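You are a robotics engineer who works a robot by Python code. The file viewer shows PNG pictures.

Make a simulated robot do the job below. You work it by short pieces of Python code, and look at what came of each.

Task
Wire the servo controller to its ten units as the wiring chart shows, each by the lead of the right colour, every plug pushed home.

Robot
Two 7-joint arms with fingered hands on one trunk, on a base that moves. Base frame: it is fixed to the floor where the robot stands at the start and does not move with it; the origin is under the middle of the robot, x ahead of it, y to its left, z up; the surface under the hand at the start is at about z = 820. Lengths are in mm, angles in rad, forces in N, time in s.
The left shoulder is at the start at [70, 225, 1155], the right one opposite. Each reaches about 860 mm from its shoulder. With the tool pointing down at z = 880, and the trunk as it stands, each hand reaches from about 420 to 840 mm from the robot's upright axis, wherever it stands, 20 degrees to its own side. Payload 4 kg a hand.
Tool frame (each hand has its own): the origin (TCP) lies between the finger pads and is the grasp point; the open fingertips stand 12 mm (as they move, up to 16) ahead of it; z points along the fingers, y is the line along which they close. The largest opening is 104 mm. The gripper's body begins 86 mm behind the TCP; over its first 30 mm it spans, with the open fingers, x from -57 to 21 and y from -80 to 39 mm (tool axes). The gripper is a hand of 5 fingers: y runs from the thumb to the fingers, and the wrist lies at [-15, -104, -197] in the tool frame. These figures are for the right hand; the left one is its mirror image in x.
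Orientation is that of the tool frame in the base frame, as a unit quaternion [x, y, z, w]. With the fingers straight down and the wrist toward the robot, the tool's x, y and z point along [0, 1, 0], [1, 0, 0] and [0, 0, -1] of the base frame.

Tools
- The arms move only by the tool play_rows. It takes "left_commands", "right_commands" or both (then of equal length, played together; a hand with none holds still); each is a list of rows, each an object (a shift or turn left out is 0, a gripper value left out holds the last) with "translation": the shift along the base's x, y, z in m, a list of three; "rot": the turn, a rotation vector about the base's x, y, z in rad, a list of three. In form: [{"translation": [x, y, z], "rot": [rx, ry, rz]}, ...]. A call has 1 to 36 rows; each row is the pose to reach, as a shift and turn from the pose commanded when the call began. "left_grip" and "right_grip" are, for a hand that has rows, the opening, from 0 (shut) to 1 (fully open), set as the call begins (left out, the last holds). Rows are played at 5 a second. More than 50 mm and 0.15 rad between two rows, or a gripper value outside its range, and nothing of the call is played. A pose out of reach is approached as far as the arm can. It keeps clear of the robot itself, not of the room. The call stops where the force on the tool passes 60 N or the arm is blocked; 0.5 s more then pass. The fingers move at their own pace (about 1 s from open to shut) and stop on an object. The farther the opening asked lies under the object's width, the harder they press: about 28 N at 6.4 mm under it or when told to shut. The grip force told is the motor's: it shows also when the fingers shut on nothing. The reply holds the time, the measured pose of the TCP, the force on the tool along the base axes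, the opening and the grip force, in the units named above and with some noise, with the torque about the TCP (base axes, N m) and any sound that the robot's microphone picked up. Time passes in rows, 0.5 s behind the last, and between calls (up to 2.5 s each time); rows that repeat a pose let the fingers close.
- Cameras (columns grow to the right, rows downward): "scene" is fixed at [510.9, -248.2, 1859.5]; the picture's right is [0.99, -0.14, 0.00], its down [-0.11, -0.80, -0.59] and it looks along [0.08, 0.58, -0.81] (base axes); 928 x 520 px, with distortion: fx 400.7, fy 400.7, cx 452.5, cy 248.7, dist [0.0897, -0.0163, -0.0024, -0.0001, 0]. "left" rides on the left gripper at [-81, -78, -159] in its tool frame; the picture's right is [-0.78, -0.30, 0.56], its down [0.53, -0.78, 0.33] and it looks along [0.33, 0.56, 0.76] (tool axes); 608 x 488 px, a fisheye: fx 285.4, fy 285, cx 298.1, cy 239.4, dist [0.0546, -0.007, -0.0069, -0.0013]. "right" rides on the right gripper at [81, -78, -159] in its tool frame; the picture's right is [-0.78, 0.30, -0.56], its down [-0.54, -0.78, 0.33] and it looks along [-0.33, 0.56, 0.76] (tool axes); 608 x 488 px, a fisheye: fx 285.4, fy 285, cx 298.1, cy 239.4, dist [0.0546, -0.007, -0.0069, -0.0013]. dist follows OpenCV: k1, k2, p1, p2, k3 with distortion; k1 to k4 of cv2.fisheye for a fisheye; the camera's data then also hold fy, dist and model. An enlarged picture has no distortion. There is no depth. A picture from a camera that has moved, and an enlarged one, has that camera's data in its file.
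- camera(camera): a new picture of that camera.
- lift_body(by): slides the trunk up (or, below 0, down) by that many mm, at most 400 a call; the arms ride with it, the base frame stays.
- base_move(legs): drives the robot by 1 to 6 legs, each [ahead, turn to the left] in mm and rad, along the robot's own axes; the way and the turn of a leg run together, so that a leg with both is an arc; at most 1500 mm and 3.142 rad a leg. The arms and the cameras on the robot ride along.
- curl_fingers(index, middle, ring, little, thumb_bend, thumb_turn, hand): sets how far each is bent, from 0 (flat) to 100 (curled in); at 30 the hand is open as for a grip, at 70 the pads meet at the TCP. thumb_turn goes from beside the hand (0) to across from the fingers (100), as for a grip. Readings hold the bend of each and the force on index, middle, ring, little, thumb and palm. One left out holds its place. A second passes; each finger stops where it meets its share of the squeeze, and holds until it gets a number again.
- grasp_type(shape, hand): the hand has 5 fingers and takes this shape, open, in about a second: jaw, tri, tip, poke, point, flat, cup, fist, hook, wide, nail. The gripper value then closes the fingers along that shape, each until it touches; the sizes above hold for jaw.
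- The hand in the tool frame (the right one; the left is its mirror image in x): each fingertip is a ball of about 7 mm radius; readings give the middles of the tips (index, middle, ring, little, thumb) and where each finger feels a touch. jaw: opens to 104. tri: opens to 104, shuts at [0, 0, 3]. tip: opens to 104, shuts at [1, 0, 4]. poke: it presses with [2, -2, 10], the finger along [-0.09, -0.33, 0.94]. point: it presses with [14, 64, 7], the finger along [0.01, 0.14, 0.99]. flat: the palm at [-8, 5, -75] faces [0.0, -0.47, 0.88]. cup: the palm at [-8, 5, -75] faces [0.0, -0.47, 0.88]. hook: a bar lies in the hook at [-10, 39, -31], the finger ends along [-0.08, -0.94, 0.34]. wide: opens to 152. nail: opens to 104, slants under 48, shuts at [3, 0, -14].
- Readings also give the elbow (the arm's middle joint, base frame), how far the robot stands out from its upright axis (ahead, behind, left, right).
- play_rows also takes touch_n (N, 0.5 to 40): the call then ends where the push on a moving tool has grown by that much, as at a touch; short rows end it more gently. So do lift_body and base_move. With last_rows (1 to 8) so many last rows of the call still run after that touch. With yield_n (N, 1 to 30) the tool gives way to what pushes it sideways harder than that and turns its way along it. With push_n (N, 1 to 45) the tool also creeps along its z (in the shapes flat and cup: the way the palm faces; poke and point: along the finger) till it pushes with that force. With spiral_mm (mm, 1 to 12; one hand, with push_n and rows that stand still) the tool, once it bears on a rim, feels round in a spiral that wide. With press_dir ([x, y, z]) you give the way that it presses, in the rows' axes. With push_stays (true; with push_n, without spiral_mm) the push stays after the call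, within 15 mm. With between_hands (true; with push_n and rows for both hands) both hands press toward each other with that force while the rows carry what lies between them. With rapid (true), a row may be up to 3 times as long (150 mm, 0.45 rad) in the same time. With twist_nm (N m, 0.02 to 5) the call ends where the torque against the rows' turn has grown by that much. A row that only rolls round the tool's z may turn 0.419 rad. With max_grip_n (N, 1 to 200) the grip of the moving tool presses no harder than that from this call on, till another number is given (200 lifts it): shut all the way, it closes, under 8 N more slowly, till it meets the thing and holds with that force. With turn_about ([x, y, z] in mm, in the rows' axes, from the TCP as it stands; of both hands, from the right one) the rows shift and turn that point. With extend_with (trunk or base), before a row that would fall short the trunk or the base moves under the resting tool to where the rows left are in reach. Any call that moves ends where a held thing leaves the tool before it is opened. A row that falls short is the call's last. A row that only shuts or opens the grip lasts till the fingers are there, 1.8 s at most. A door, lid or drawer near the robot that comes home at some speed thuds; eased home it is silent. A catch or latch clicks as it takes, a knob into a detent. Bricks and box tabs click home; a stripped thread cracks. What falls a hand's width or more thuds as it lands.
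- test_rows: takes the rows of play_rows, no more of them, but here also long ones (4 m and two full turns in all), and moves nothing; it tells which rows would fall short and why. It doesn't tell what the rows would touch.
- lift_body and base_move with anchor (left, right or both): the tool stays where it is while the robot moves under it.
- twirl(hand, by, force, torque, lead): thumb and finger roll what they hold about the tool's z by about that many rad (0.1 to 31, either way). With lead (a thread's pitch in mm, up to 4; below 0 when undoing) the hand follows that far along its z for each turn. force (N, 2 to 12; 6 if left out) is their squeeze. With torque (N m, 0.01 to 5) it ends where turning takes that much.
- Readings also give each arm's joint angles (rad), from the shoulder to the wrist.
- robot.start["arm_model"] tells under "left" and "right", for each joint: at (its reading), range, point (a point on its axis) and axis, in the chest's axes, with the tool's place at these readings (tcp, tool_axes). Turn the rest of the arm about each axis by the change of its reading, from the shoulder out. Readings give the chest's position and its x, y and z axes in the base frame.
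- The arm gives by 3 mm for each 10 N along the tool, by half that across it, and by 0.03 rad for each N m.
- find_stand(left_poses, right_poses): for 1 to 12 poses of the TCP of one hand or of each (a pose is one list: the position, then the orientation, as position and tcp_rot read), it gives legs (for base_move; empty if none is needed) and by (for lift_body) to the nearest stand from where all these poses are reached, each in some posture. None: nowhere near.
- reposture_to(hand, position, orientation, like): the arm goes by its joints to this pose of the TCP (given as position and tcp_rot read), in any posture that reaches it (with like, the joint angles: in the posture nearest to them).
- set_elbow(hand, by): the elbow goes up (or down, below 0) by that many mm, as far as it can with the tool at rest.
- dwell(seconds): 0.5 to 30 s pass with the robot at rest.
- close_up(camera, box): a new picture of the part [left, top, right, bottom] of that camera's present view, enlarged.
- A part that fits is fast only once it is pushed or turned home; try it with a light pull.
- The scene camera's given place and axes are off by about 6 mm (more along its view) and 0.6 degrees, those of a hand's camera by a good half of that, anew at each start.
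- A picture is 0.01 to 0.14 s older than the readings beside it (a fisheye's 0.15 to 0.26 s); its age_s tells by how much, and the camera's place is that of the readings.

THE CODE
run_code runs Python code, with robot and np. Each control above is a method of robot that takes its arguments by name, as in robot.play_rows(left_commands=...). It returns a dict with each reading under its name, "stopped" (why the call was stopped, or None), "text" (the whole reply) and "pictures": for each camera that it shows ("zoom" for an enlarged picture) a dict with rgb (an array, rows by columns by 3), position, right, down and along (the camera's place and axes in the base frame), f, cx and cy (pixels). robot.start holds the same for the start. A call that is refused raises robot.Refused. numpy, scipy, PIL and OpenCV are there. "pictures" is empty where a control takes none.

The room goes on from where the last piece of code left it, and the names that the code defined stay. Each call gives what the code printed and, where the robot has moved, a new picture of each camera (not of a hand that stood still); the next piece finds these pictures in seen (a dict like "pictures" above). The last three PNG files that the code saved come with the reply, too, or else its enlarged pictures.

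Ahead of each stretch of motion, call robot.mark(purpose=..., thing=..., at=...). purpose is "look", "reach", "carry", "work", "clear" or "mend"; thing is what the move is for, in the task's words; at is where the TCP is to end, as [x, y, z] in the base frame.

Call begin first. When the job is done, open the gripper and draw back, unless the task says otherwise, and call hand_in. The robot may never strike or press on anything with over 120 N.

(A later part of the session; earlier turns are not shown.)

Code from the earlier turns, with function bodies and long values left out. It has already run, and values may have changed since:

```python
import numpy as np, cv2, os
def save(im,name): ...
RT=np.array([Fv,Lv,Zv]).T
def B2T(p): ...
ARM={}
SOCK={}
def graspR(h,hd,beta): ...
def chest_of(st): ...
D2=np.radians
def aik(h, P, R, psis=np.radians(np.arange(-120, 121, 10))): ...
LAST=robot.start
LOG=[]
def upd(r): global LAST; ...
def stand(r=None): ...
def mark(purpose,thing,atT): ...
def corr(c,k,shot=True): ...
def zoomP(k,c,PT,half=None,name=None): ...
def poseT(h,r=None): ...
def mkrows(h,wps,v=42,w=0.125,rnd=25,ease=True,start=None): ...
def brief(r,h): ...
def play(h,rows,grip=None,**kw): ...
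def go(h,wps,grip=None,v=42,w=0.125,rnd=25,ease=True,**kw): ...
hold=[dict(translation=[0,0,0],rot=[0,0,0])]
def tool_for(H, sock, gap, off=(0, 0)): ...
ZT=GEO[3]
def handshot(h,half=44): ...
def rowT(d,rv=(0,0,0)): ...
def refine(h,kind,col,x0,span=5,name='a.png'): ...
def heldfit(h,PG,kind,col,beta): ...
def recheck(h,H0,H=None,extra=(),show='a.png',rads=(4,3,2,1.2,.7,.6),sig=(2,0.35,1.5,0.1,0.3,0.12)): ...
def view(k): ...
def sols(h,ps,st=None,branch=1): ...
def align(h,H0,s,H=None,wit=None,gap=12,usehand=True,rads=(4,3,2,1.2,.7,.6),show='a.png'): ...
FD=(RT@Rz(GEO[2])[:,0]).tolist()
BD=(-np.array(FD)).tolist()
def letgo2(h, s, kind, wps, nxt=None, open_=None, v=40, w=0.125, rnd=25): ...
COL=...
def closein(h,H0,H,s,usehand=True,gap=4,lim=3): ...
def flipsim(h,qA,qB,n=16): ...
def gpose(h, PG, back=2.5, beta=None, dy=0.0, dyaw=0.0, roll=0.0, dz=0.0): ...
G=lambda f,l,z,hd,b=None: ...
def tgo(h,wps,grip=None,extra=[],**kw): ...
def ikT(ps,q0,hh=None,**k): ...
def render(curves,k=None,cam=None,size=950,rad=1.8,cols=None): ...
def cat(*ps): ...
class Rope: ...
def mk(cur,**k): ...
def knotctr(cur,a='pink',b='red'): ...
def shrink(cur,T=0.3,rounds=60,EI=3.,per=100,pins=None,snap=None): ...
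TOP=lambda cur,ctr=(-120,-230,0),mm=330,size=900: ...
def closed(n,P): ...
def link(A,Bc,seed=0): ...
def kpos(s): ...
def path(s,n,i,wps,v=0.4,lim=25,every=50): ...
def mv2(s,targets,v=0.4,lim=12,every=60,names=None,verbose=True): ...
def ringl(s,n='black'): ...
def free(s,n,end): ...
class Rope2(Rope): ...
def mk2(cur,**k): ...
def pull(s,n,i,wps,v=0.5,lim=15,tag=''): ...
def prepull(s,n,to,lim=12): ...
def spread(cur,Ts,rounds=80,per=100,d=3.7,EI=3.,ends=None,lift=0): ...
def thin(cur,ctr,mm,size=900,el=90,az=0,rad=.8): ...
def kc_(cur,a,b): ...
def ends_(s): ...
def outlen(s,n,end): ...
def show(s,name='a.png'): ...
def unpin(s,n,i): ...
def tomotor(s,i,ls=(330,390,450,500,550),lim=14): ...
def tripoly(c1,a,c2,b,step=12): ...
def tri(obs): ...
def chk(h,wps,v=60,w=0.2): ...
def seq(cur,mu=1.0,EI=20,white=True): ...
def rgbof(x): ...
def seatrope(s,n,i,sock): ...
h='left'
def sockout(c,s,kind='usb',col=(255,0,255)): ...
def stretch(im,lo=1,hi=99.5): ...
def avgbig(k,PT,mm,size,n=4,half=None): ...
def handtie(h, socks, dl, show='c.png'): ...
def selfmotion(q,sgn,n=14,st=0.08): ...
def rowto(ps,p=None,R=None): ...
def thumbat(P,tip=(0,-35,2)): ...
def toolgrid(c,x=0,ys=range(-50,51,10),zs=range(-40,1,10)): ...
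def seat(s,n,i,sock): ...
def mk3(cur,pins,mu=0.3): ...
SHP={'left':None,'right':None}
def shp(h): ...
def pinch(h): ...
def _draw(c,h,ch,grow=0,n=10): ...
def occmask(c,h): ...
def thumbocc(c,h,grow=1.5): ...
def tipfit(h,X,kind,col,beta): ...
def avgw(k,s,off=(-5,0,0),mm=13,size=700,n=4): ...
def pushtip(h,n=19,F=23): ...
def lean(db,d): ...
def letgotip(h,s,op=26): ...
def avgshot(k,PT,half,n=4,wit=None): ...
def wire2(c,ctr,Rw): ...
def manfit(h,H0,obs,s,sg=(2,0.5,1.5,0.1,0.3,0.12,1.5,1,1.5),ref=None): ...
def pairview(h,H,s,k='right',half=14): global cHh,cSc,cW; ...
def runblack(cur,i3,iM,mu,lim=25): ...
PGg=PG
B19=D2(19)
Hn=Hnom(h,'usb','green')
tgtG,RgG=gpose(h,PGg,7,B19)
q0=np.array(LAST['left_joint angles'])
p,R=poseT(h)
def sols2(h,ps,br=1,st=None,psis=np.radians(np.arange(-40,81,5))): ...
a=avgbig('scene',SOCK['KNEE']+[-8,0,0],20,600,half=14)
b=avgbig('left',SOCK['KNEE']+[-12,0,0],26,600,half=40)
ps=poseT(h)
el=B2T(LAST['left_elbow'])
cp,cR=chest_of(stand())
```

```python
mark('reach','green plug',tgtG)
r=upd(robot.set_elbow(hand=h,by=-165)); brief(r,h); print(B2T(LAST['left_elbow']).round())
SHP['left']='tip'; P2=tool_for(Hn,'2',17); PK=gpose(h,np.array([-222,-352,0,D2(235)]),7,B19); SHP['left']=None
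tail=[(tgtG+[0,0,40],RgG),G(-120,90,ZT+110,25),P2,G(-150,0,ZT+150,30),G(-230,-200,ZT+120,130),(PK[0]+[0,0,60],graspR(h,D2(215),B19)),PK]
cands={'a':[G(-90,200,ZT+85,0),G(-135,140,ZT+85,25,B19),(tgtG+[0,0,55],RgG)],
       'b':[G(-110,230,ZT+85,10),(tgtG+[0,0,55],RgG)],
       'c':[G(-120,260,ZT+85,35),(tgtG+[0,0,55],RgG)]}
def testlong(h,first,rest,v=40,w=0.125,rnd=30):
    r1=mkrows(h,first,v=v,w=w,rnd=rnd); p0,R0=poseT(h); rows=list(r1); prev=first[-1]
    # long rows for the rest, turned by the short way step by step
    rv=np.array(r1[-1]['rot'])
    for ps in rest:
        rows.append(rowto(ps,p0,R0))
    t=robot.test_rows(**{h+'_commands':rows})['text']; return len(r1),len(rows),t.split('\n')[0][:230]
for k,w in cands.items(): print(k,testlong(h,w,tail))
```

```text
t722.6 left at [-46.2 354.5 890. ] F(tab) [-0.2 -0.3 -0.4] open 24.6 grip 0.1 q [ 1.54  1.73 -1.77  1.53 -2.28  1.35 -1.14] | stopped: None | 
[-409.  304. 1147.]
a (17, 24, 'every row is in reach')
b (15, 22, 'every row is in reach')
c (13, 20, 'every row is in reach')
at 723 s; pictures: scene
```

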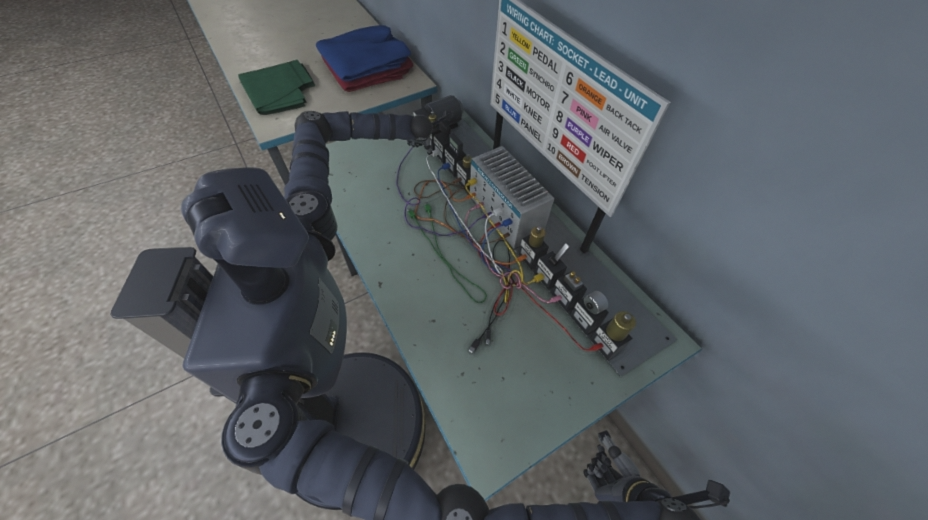

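```python
r=upd(robot.grasp_type(shape='tip',hand=h))
w1=[G(-110,230,ZT+90,10),(tgtG+[0,0,60],graspR(h,PGg[3]-0.12,B19)),(tgtG+[0,0,24],RgG)]
print(testlong(h,w1,tail,rnd=30))
r=tgo(h,w1,grip=30/104,v=40,rnd=30); print(r['left_fingertips'])
PG=refine(h,'usb','green',PGg)
```

```text
(15, 22, 'every row is in reach')
t727.0 left at [-154.4  141.8  854.8] F(tab) [-0.3  0.6 -0.5] open 28.8 grip 0.0 q [ 1.64  1.3  -2.02  1.63 -1.5   1.9   0.63] | stopped: None | left joints allow a turn about the tool's z of: [3.491, -2.618]
[[-0.6, 20.8, 3.9], [8.8, -4.2, -46.8], [25.5, -6.9, -55.1], [35.9, -8.5, -62.6], [-0.3, -22.7, 2.5]]
green score 0.86 [-153.1  153.5  825.6] hd 75.3 pitch -0.0 roll -2.6
in tool [-0.   1.6 31.3]
at 727 s; pictures: scene, left, a.png
```

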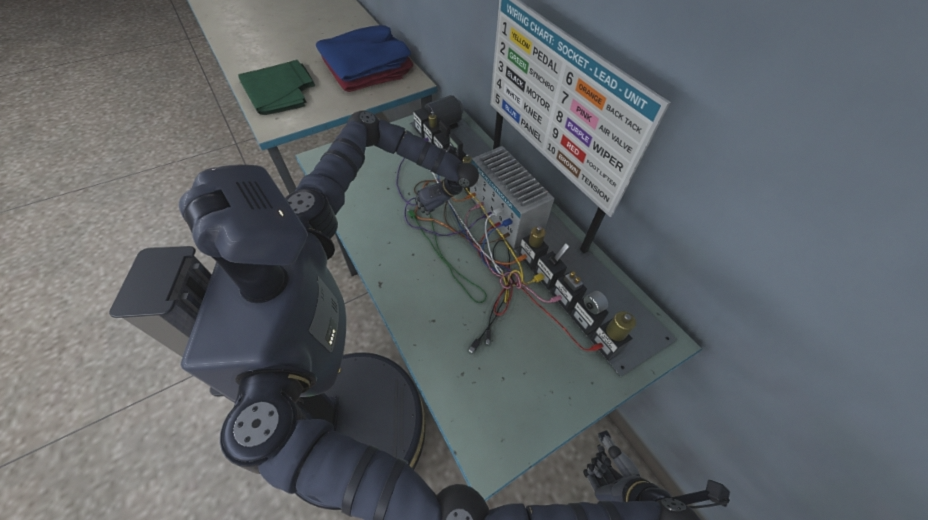

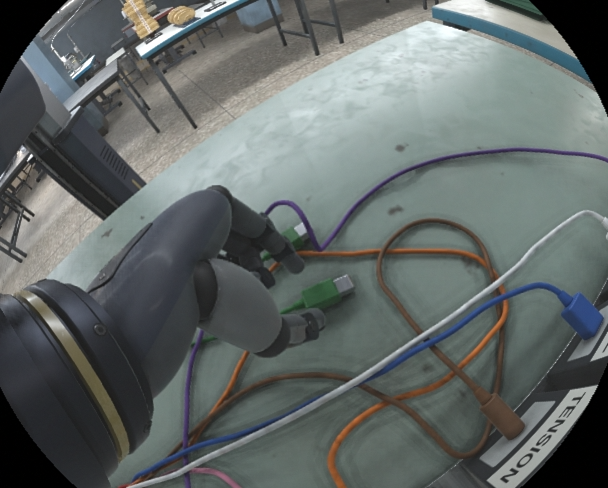

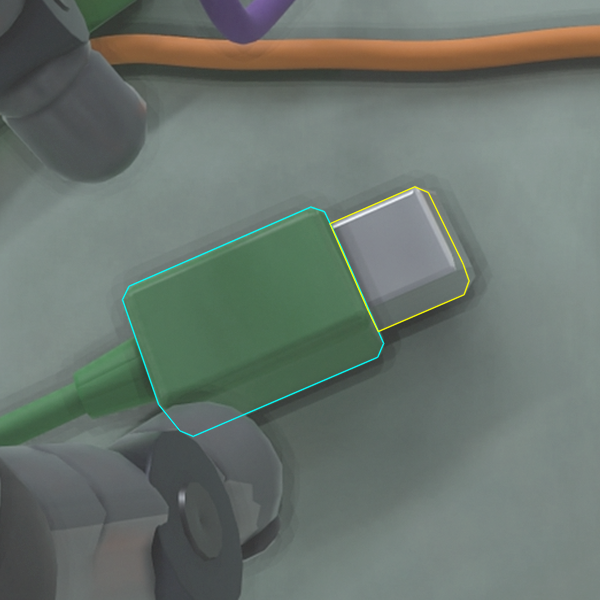

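```python
def grabtip(h,PG,col,back=6,beta=B19,F=13):
    tp=np.array(LAST[h+'_fingertips']); ym=(tp[0][1]+tp[4][1])/2
    tgt,Rg=gpose(h,PG,back,beta,ym*0.6); tgt=tgt+[0,0,1.4]
    r=go(h,[(tgt+[0,0,7],Rg),(tgt+[0,0,-4],Rg)],v=3,w=0.04,rnd=2,ease=False,touch_n=3)
    p,R=poseT(h); print('height over plan %.1f'%(p[2]-tgt[2]))
    if p[2]>tgt[2]+3: print('stopped too high'); save(handshot(h,60)['rgb'],'a.png'); return None
    r=play(h,hold*4,grip=0.0,max_grip_n=F,push_n=2); print(r[h+'_fingertips'][0],r[h+'_fingertips'][4],r[h+'_finger forces'])
    return heldfit(h,PG,'usb',col,beta)
H0=grabtip(h,PG,'green')
```

```text
t729.5 left at [-155.9  146.4  832.5] F(tab) [1.1 0.3 0.8] open 29.2 grip 0.0 q [ 1.59  1.29 -2.03  1.61 -1.51  1.84  0.62] | stopped: stopped in row 10 (left hand): the force on the tool changed by as much as was asked; the commanded pose now lies on the row's line, as far along as the tool got | left_touch: [-, -, -, -, [5.5, -25.3, 11.4]] ; left joints allow a turn about the tool's z of: [2.443, -2.618] ; stopped in row 10 (left hand): the force on the tool changed by as much as was asked; the commanded pose now lies on the row's line, as far along as the tool got
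height over plan 0.8
t731.6 left at [-156.7  147.3  832.4] F(tab) [-0.4 -0.4  1.4] open 13.4 grip 6.3 q [ 1.59  1.29 -2.03  1.6  -1.5   1.84  0.63] | stopped: None | left_mean force: [0.54, 0.04, 1.86] ; left_touch: [[-0.5, 7.2, 4.1], -, -, -, [0.2, -10.6, 4.4]] ; right_mean force: [0.18, 0.02, -0.08] ; left joints allow a turn about the tool's z of: [2.443, -2.618]
[-1.6, 12.0, 3.9] [-0.5, -16.4, 3.5] [6.2, 0.0, 0.1, 0.1, 7.1, 0.0]
green score 0.89 [-152.8  154.   825.7] hd 73.4 pitch 0.5 roll -1.7
in hand: centre [-4.81 -1.59  8.52] pinch in plug [-5.1 -0.9  3.3] yaw pitch roll [-2.1  0.4 -0.9] sd [0.17 0.17 0.32] [0.5 0.8 1.4]
at 732 s; pictures: scene, left, a.png
```

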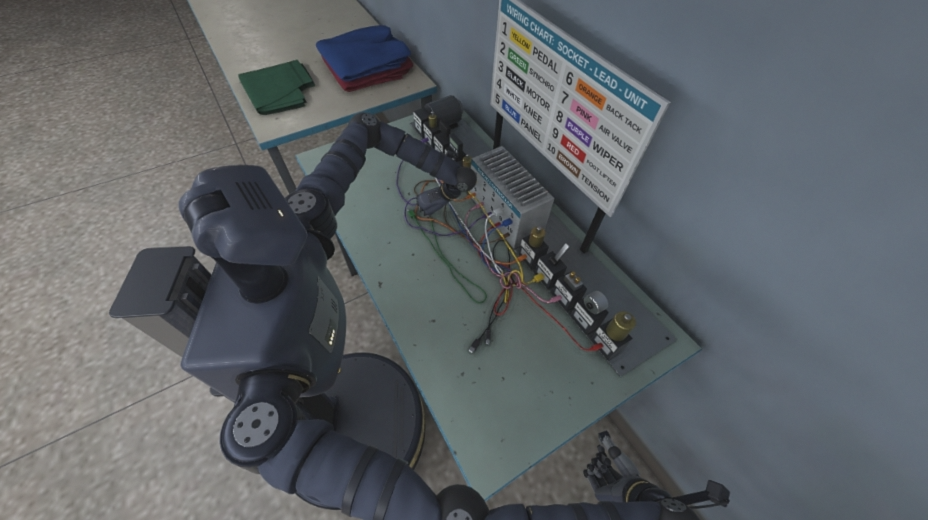

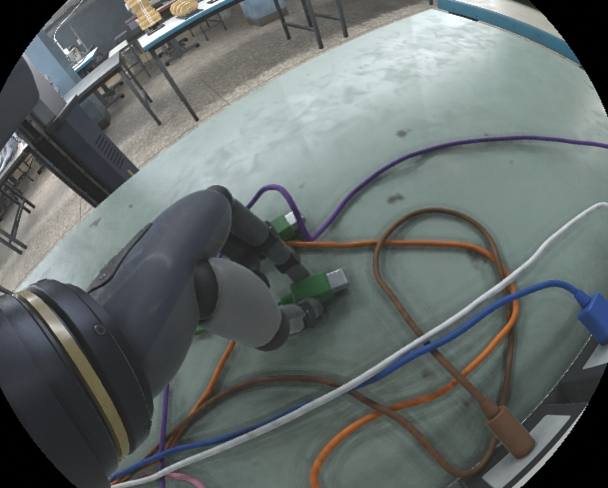

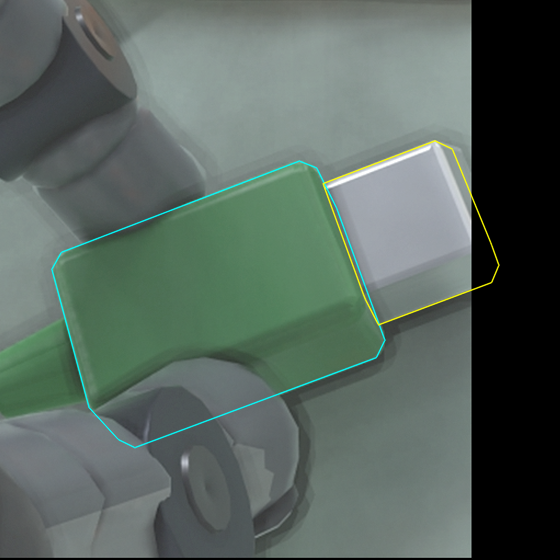

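```python
p,R=poseT(h); Pt,Rt=tool_for(H0,'2',15)
w2=[(p+[0,0,12],R),G(-145,150,ZT+62,68,B19),G(-112,95,ZT+140,28,B19),(Pt+[-16,3,16],Rt),(Pt,Rt)]
ok=chk(h,w2+[(Pt+[50,0,0],Rt)]); print(ok)
if ok:
    mark('carry','green plug',Pt)
    r=go(h,w2,grip=0.0,max_grip_n=19,v=18,w=0.11,rnd=22); print(r['left_fingertips'],r['left_finger forces'])
    H=recheck(h,H0,sig=(2,0.6,1.5,0.25,0.3,0.12),show='b.png'); H0t=dict(H0); H0t['x']=H['x'].copy()
    H=align(h,H0t,'2',H,gap=15)
```

```text
True
t735.5 left at [-48.   45.2 932.9] F(tab) [ 0.2 -0.4  0.3] open 12.8 grip 8.7 q [ 2.    1.15 -2.24  1.88 -2.    1.78 -0.27] | stopped: None | left_touch: [[-0.3, 7.4, 4.0], -, -, -, [-0.7, -10.2, 2.9]] ; left joints allow a turn about the tool's z of: [2.269, -3.84]
[[-0.9, 10.5, 4.0], [7.7, -3.6, -59.3], [25.0, -4.1, -65.3], [36.6, -5.9, -70.8], [-0.8, -15.0, 2.8]] [8.1, 0.0, 0.0, 0.1, 8.1, 0.1]
in hand: centre [-5.2  -1.63  7.99] pinch in plug [-5.6 -0.7  2.9] yaw pitch roll [ 0.2 -0.2 -2.7] sd [0.23 0.21 0.42] [0.8 1.5 4.1]
witness: 2 sockets, shift 0.39
in hand [-5.2 -1.6  8.1] ypr [-1.  -2.9  2.1] delta [-0.9 -0.4 -2.2] sd [0.4 0.4 0.8] [0.2 1.  0.4]
tip depth -16.1 left -1.0 up -0.9 | yaw 1.0 pitch 3.0 roll 2.8
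at 736 s; pictures: scene, left, b.png, a.png
```

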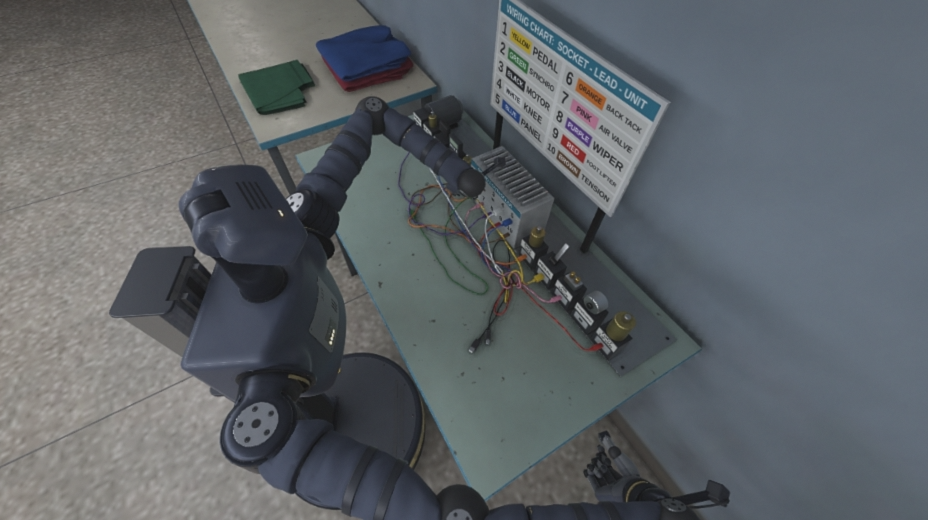

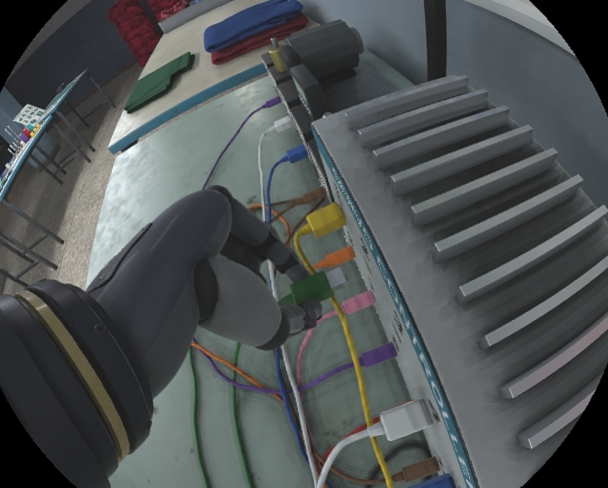

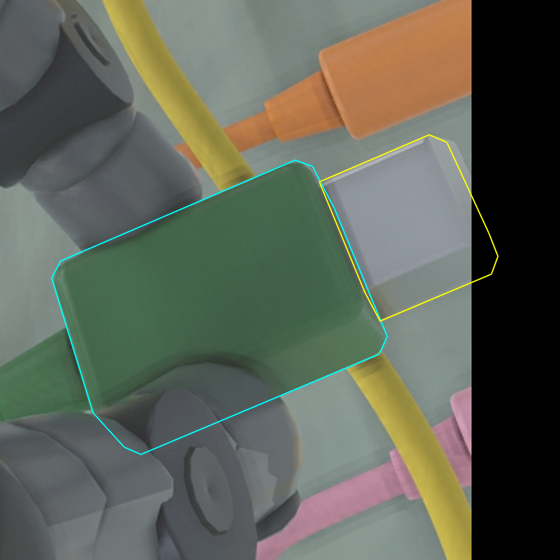

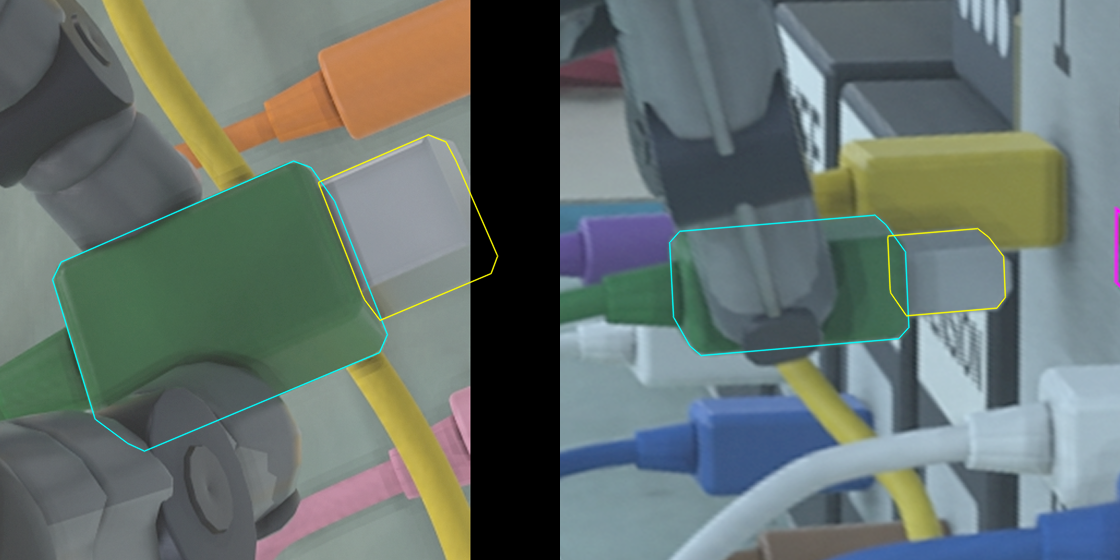

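```python
def handshot(h,half=44):
    cr=view(h); p,R=poseT(h); sx=1 if h=='right' else -1
    return corr(zoomP(h,cr,p+R@([10*sx,0,-10] if shp(h)=='nail' else [10*sx,0,8]),half),h)
o=handtie(h,['1','7','8'],H['delta'])
H0t['x']=H['x'].copy(); H=closein(h,H0t,H,'2'); print(LAST['left_fingertips'],LAST['left_finger forces'])
```

```text
1 hand delta [-0.3  1.7 -2.1] sd [0.1 0.2 0.3]
7 hand delta [-1.   0.3 -2.1] sd [0.1 0.1 0.3]
8 hand delta [-0.8 -0.4 -2.1] sd [0.  0.  0.3]
t736.6 left at [-35.5  47.6 934.8] F(tab) [ 1.1 -0.5  0.1] open 12.9 grip 8.9 q [ 2.01  1.16 -2.22  1.82 -1.96  1.74 -0.38] | stopped: None | left_touch: [[-1.2, 7.5, 3.9], -, -, -, [-1.7, -10.3, 2.9]] ; left joints allow a turn about the tool's z of: [2.094, -3.84]
witness: 1 sockets, shift 0.52
in hand [-5.5 -1.7  7.8] ypr [-0.5 -3.8  1.7] delta [-0.4 -0.4 -1.8] sd [0.4 0.5 0.8] [0.2 1.  0.4]
tip depth -4.1 left -0.1 up 1.2 | yaw 0.3 pitch 1.2 roll -0.4
t738.8 left at [-27.2  47.5 934.2] F(tab) [-1.   0.4  0.6] open 12.2 grip 13.2 q [ 2.02  1.13 -2.25  1.77 -1.93  1.72 -0.42] | stopped: stopped in row 8 (left hand): the force on the tool changed by as much as was asked; the commanded pose now lies on the row's line, as far along as the tool got | left_touch: [[-1.3, 7.0, 4.0], -, -, -, [0.8, -10.0, 3.1]] ; left joints allow a turn about the tool's z of: [2.094, -3.84] ; stopped in row 8 (left hand): the force on the tool changed by as much as was asked; the commanded pose now lies on the row's line, as far along as the tool got
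tip depth 4.2 left -0.2 up -1.3 | yaw 0.2 pitch -0.3 roll -0.1
witness: 1 sockets, shift 0.52
[[-0.9, 10.5, 4.0], [7.7, -3.6, -59.3], [25.0, -4.1, -65.3], [36.6, -5.9, -70.8], [-0.3, -15.3, 3.0]] [11.9, 0.0, 0.0, 0.0, 12.1, 0.1]
at 739 s; pictures: scene, left, c.png, a.png, b.png
```

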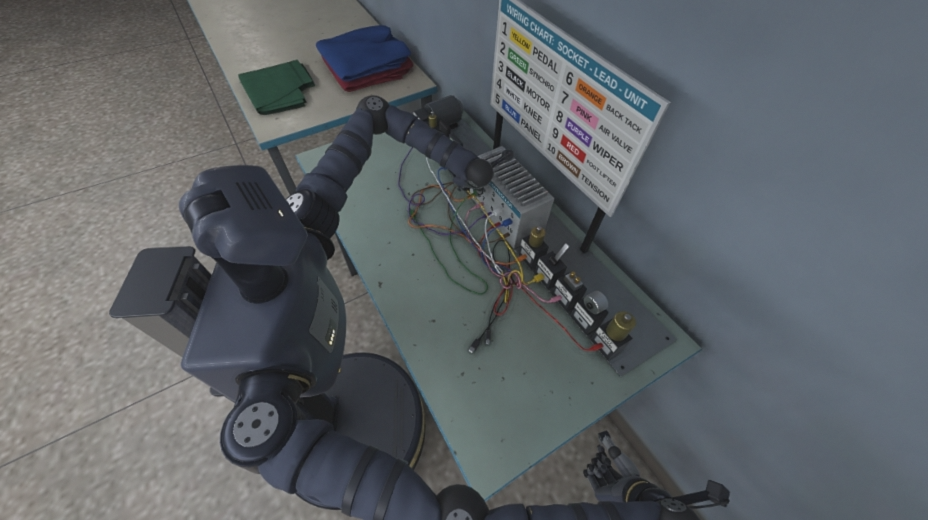

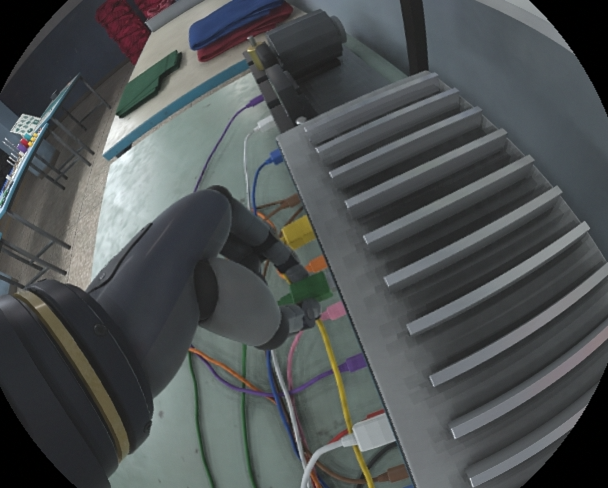

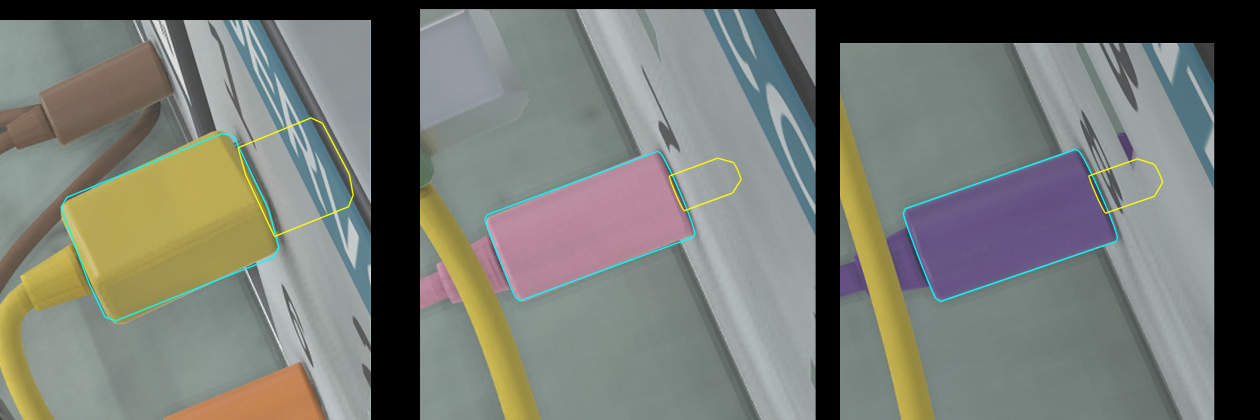

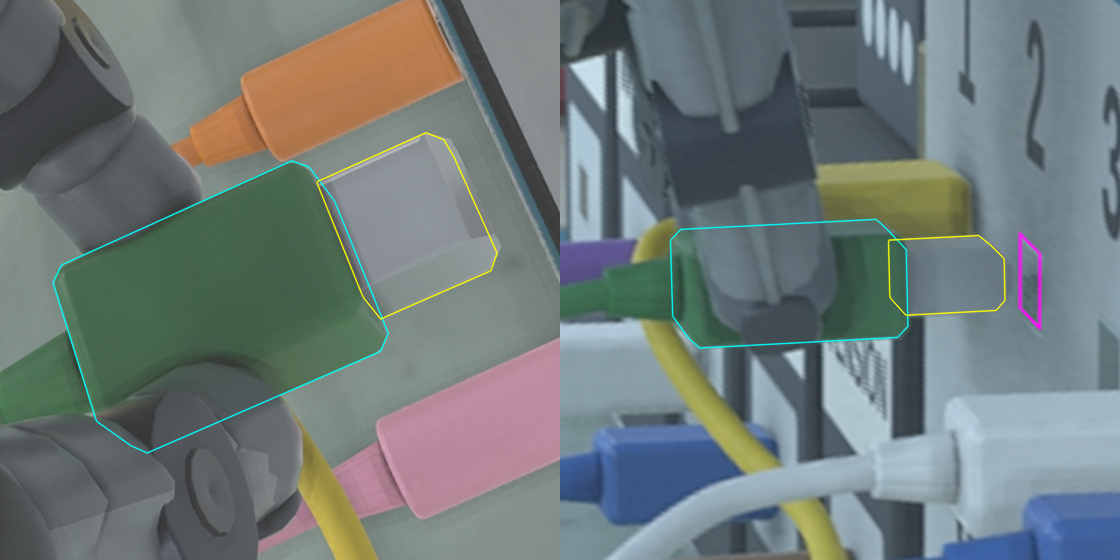

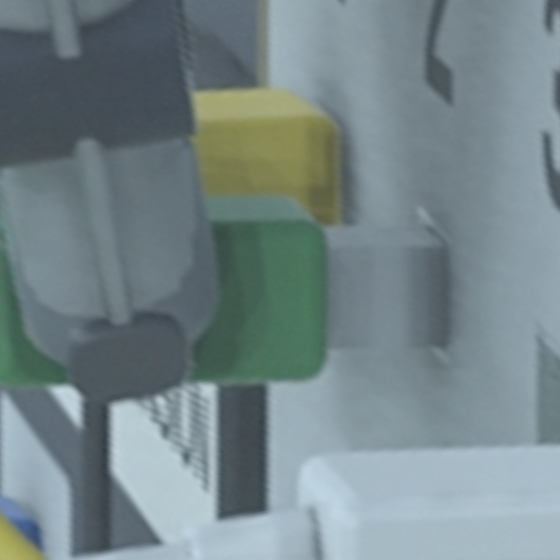

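```python
def pushtip(h,n=21,F=26):
    p0=poseT(h)[0]; r=play(h,[rowT([d,0,-0.4]) for d in [0.5,1,2,3.5,5,6.5,8]+[9]*7],grip=0.0,max_grip_n=F,push_n=n,press_dir=FD); d=poseT(h)[0]-p0; snap='snap' in r['text'] or 'click' in r['text']
    print('push: went',d.round(1),'snap',snap,r[h+'_fingertips'][0],r[h+'_fingertips'][4],r[h+'_finger forces']); return snap,d
snap,d=pushtip(h)
a=avgbig('right',SOCK['2']+[-12,0,2],20,700,half=12); save(a['rgb'],'a.png')
```

```text
t742.1 left at [-10.4  47.8 936. ] F(tab) [-15.6   1.3   1.3] open 8.9 grip 25.7 q [ 1.99  1.09 -2.24  1.67 -1.92  1.69 -0.46] | stopped: None | left_mean force: [-14.79, -4.92, 1.27] ; left_touch: [[-0.5, 7.5, 4.0], -, -, -, [6.6, -8.1, 1.5]] ; right_mean force: [-0.11, 0.09, 0.03] ; left joints allow a turn about the tool's z of: [2.094, -3.84]
push: went [16.8  0.3  1.8] snap False [-0.9, 10.5, 4.0] [8.1, -12.9, 1.0] [23.4, 0.0, 0.0, 0.0, 24.5, 0.1]
at 742 s; pictures: scene, left, a.png
```

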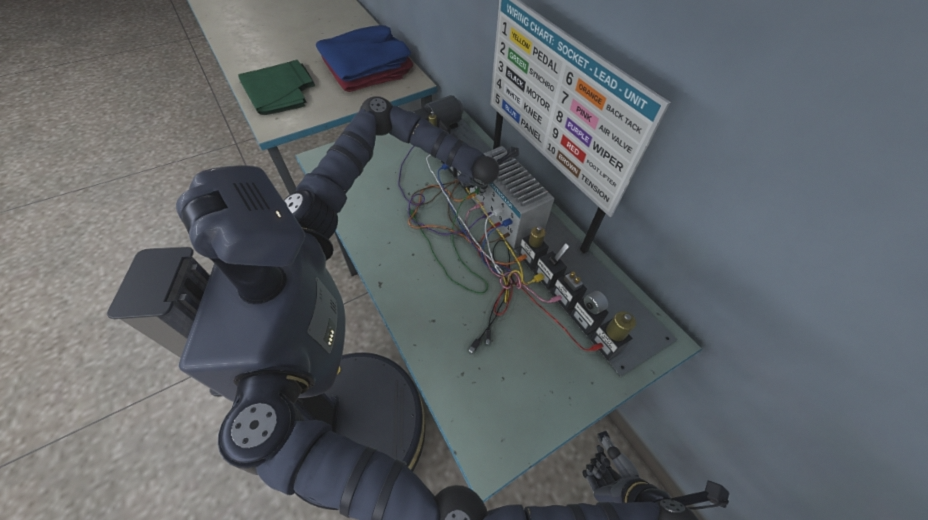

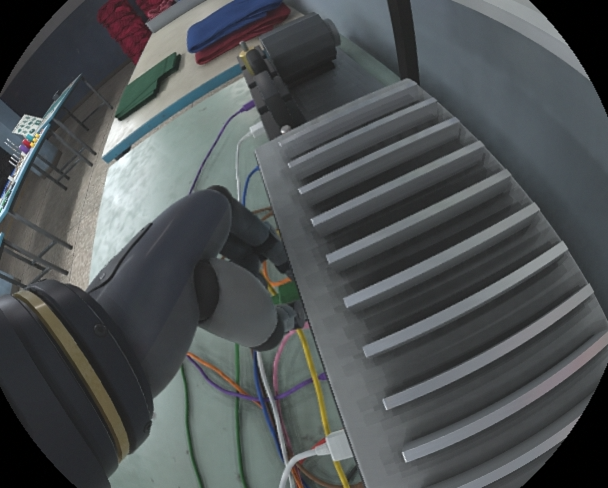

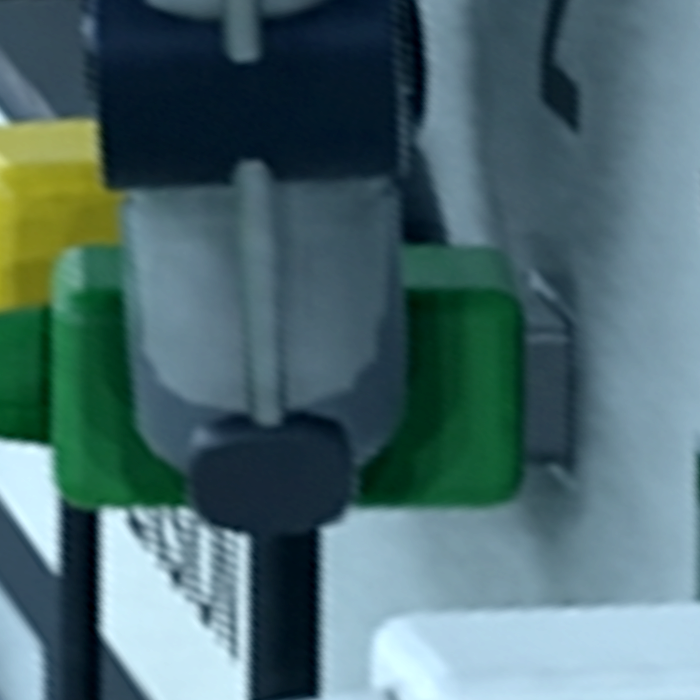

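```python
def shoulders(h,s,gap,dl=(-0.6,-0.3,-1.8),F=17,n=20):
    p,R=poseT(h); pp=SOCK[s]+[-gap-26.7-9,0,1.0]-np.array(dl); tgt=pp-R@(pinch(h)+[0,-1.2,0]); print('to',tgt.round(1))
    mark('work',COL[s]+' plug in '+s+': press it home by its shoulders',tgt+[8,0,0])
    rows=[rowT([-4,0,0]),rowT([-9,0,0])]+mkrows(h,[(tgt,R)],v=7,ease=False)[1:]
    rows=[rowT([-3,0,0]),rowT([-8,0,0])]+[rowT((tgt-p)*t) for t in (0.55,0.8,1.0)]
    r=play(h,rows,grip=22/104); p0=poseT(h)[0]
    r=play(h,[rowT([d,0,0]) for d in [0,0,1,2,3,4]+[5]*6],grip=0.0,max_grip_n=F,push_n=n,press_dir=FD); snap='snap' in r['text'] or 'click' in r['text']
    print('went',(poseT(h)[0]-p0).round(1),'snap',snap,r[h+'_fingertips'][0],r[h+'_fingertips'][4],r[h+'_finger forces']); return snap
snap=shoulders(h,'2',2.7)
a=avgbig('right',SOCK['2']+[-18,0,2],26,700,half=14); save(a['rgb'],'a.png')
```

```text
to [-37.9  47.1 933. ]
t743.7 left at [-31.2  47.7 932.1] F(tab) [ 0.2 -1.3 -0.3] open 23.4 grip 0.0 q [ 2.01  1.14 -2.23  1.78 -1.94  1.72 -0.4 ] | stopped: None | left joints allow a turn about the tool's z of: [2.094, -3.84]
t748.1 left at [-16.4  48.2 932.4] F(tab) [-13.8   1.2  -0.5] open 10.8 grip 17.3 q [ 1.98  1.1  -2.22  1.7  -1.92  1.7  -0.45] | stopped: None | left_mean force: [-14.97, -5.75, 0.25] ; left_touch: [[-4.3, 6.8, 4.1], -, -, -, [6.0, -8.8, 2.1]] ; right_mean force: [-0.02, 0.12, -0.08] ; left joints allow a turn about the tool's z of: [2.094, -3.84]
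went [14.8  0.4  0.3] snap False [-3.8, 11.1, 3.8] [5.8, -13.9, 2.6] [15.5, 0.0, 0.0, 0.0, 15.6, 0.0]
at 748 s; pictures: scene, left, a.png
```

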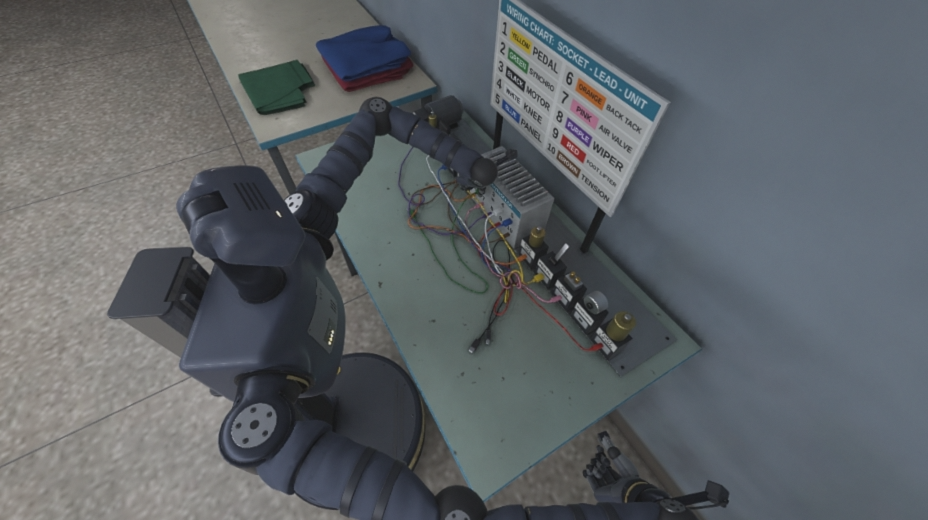

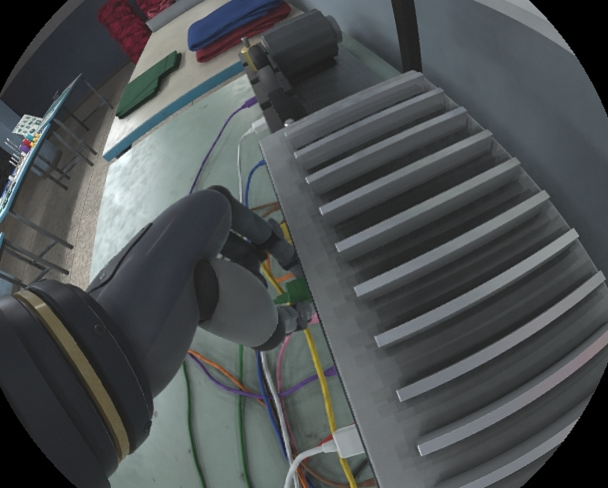

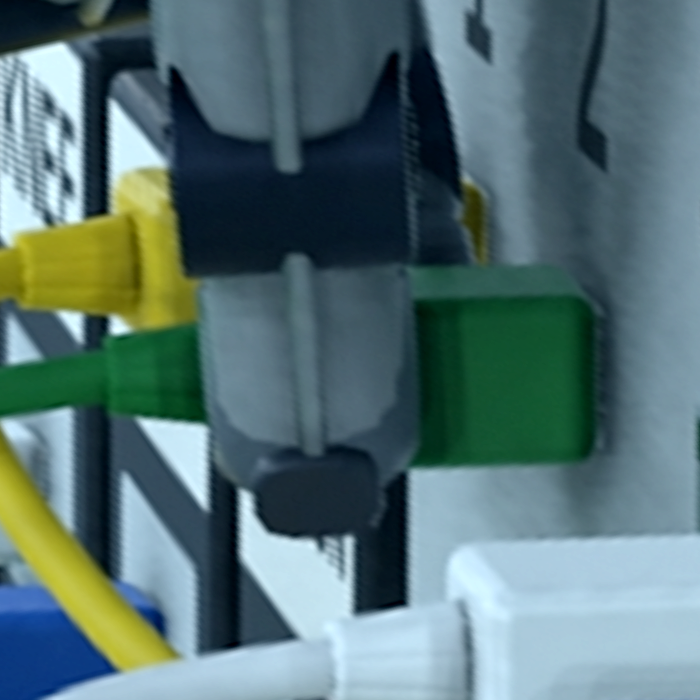

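```python
for l in LOG[-5:]: print(l['clock'],[x for x in l['text'].split('\n') if 'heard' in x or 'stopped' in x],(RT.T@np.array(l['left_wrist_force'])).round(1))
a=avgbig('right',SOCK['2']+[-4,0,1],11,600,half=8); b=avgbig('right',SOCK['4']+[-4,0,1],11,600,half=8); c=avgbig('right',SOCK['5']+[-4,0,1],11,600,half=8)
save(np.hstack([a['rgb'],b['rgb'],c['rgb']]),'a.png')
```

```text
736.6 [] [ 1.1 -0.5  0.1]
738.8 ["stopped in row 8 (left hand): the force on the tool changed by as much as was asked; the commanded pose now lies on the row's line, as far along as the tool got"] [-1.   0.4  0.6]
742.1 [] [-15.6   1.3   1.3]
743.7 [] [ 0.2 -1.3 -0.3]
748.1 [] [-13.8   1.2  -0.5]
at 748 s; pictures: a.png
```

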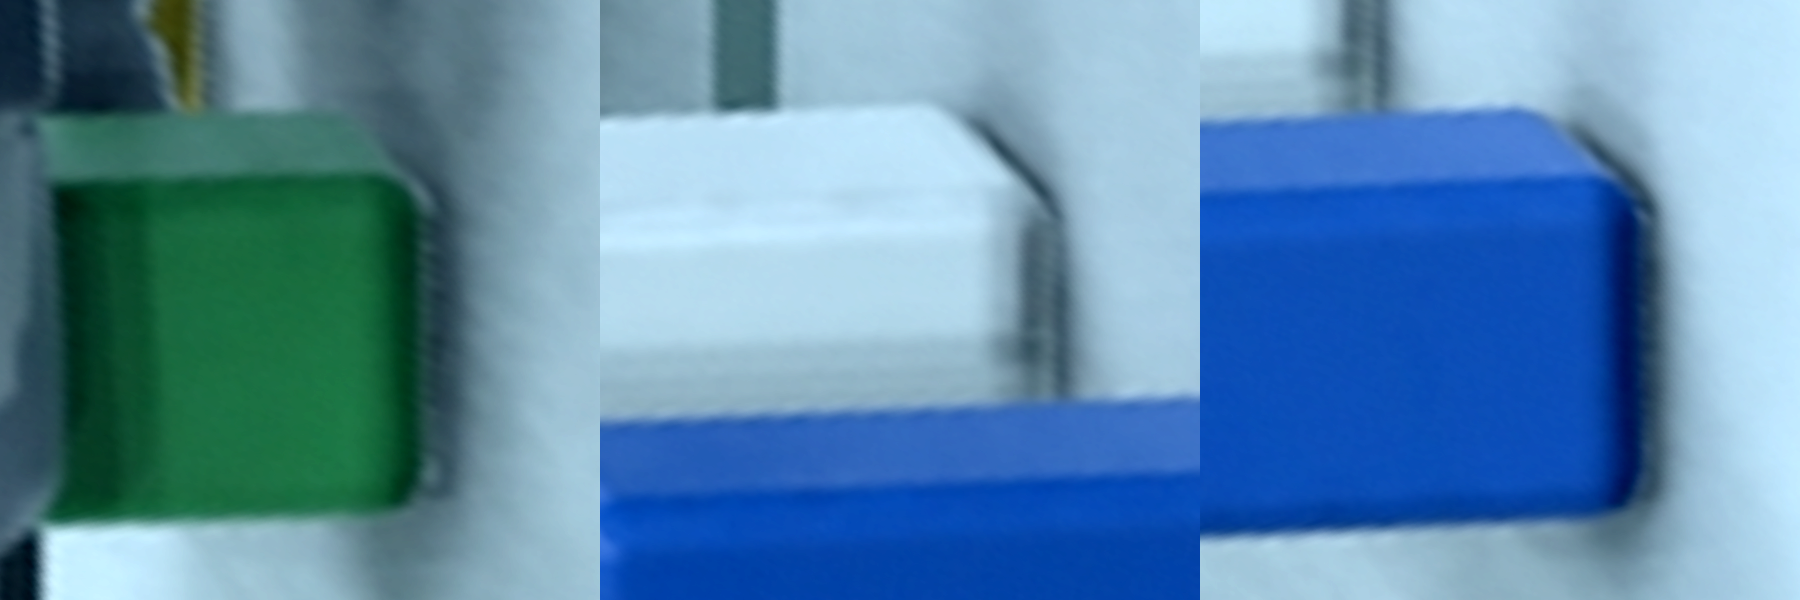

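```python
p0=poseT(h)[0]; r=play(h,[rowT([d,0,0]) for d in [0,0.5,1.5,2.5]+[3]*4],grip=0.0,max_grip_n=27,push_n=21,press_dir=FD); snap='snap' in r['text'] or 'click' in r['text']
print('went',(poseT(h)[0]-p0).round(1),'snap',snap,r[h+'_fingertips'][0],r[h+'_fingertips'][4],r[h+'_finger forces'])
a=avgbig('right',SOCK['2']+[-4,0,1],11,600,half=8); b=avgbig('right',SOCK['2']+[-18,0,2],26,600,half=14); save(np.hstack([a['rgb'],b['rgb']]),'a.png')
```

```text
t749.9 left at [-11.5  48.1 931.7] F(tab) [-18.    0.7   0.3] open 9.0 grip 27.1 q [ 1.98  1.09 -2.22  1.67 -1.92  1.69 -0.46] | stopped: None | left_mean force: [-16.56, -7.13, 1.25] ; left_touch: [[0.5, 7.6, 4.3], -, -, -, [7.4, -8.6, 0.6]] ; right_mean force: [0.03, -0.47, 0.05] ; left joints allow a turn about the tool's z of: [2.094, -3.84]
went [ 4.9 -0.1 -0.7] snap False [-0.6, 11.5, 4.8] [7.4, -12.2, 0.4] [24.4, 0.0, 0.1, 0.0, 25.2, 0.0]
at 750 s; pictures: scene, left, a.png
```

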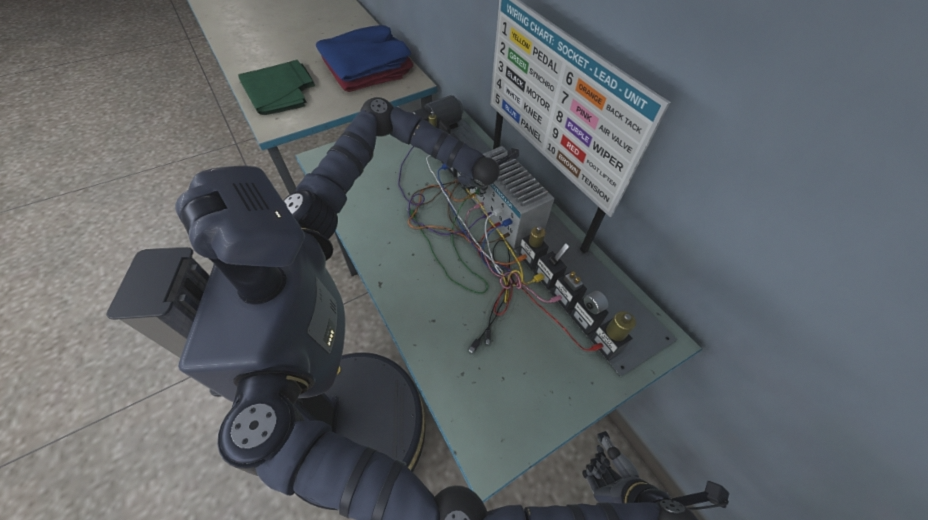

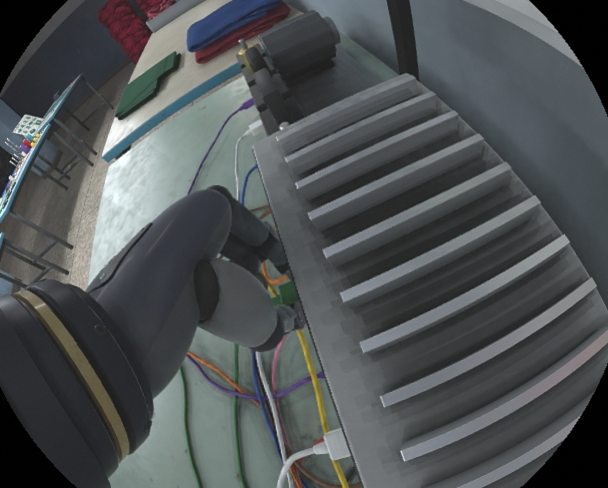

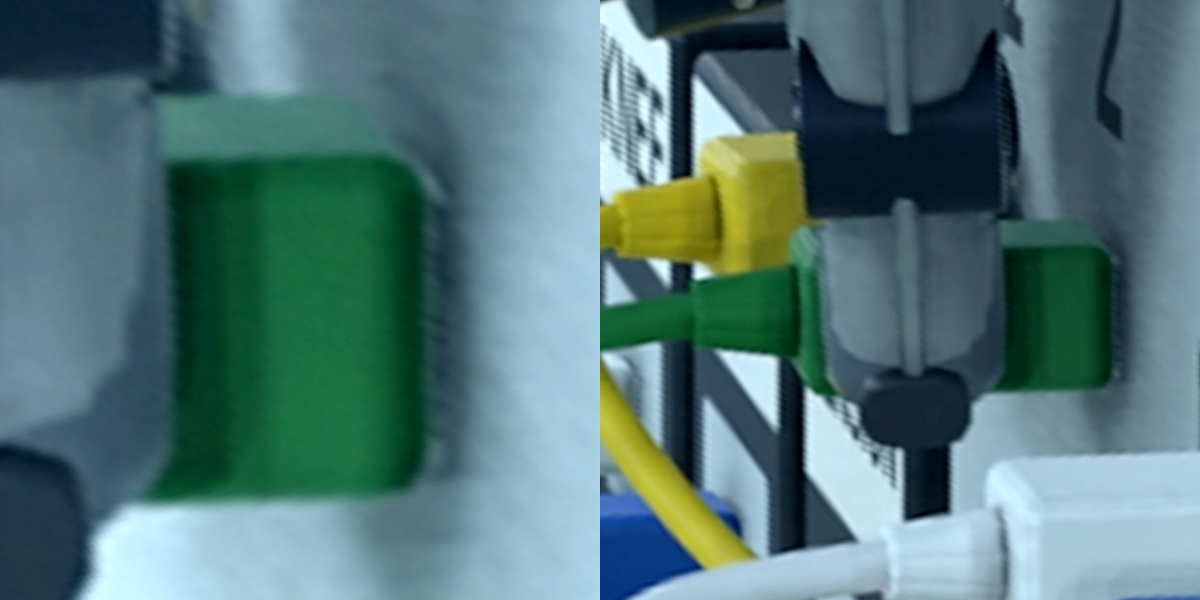

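```python
p0=poseT(h)[0]; r=play(h,hold*7,push_n=5,press_dir=BD); print('pull: went',(poseT(h)[0]-p0).round(1),r[h+'_fingertips'][0],r[h+'_fingertips'][4])
a=avgbig('right',SOCK['2']+[-4,0,1],11,600,half=8); b=avgbig('right',SOCK['5']+[-4,0,1],11,600,half=8); save(np.hstack([a['rgb'],b['rgb']]),'a.png')
print([(round(l['clock']),[x for x in l['text'].split('\n') if 'heard' in x]) for l in LOG if 'heard' in l['text']])
```

```text
t751.6 left at [-15.3  47.5 932.8] F(tab) [4.3 1.  0.6] open 9.1 grip 27.4 q [ 1.99  1.11 -2.22  1.72 -1.94  1.7  -0.44] | stopped: None | left_mean force: [0.44, 1.52, 1.08] ; left_touch: [[-1.6, 7.5, 3.4], -, -, -, [5.1, -9.2, 1.8]] ; right_mean force: [0.0, -0.37, -0.01] ; left joints allow a turn about the tool's z of: [2.094, -3.84]
pull: went [-3.8 -0.6  1.1] [-1.4, 10.3, 3.9] [4.8, -14.8, 2.2]
[(52, ['heard: snap']), (139, ['heard: snap']), (162, ['heard: snap']), (187, ['heard: snap']), (227, ['heard: snap']), (269, ['heard: snap']), (307, ['heard: snap']), (334, ['heard: snap']), (358, ['heard: snap']), (442, ['heard: snap']), (518, ['heard: snap']), (554, ['heard: snap']), (584, ['heard: snap']), (614, ['heard: snap']), (664, ['heard: snap']), (714, ['heard: snap'])]
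at 752 s; pictures: scene, right, left, a.png
```

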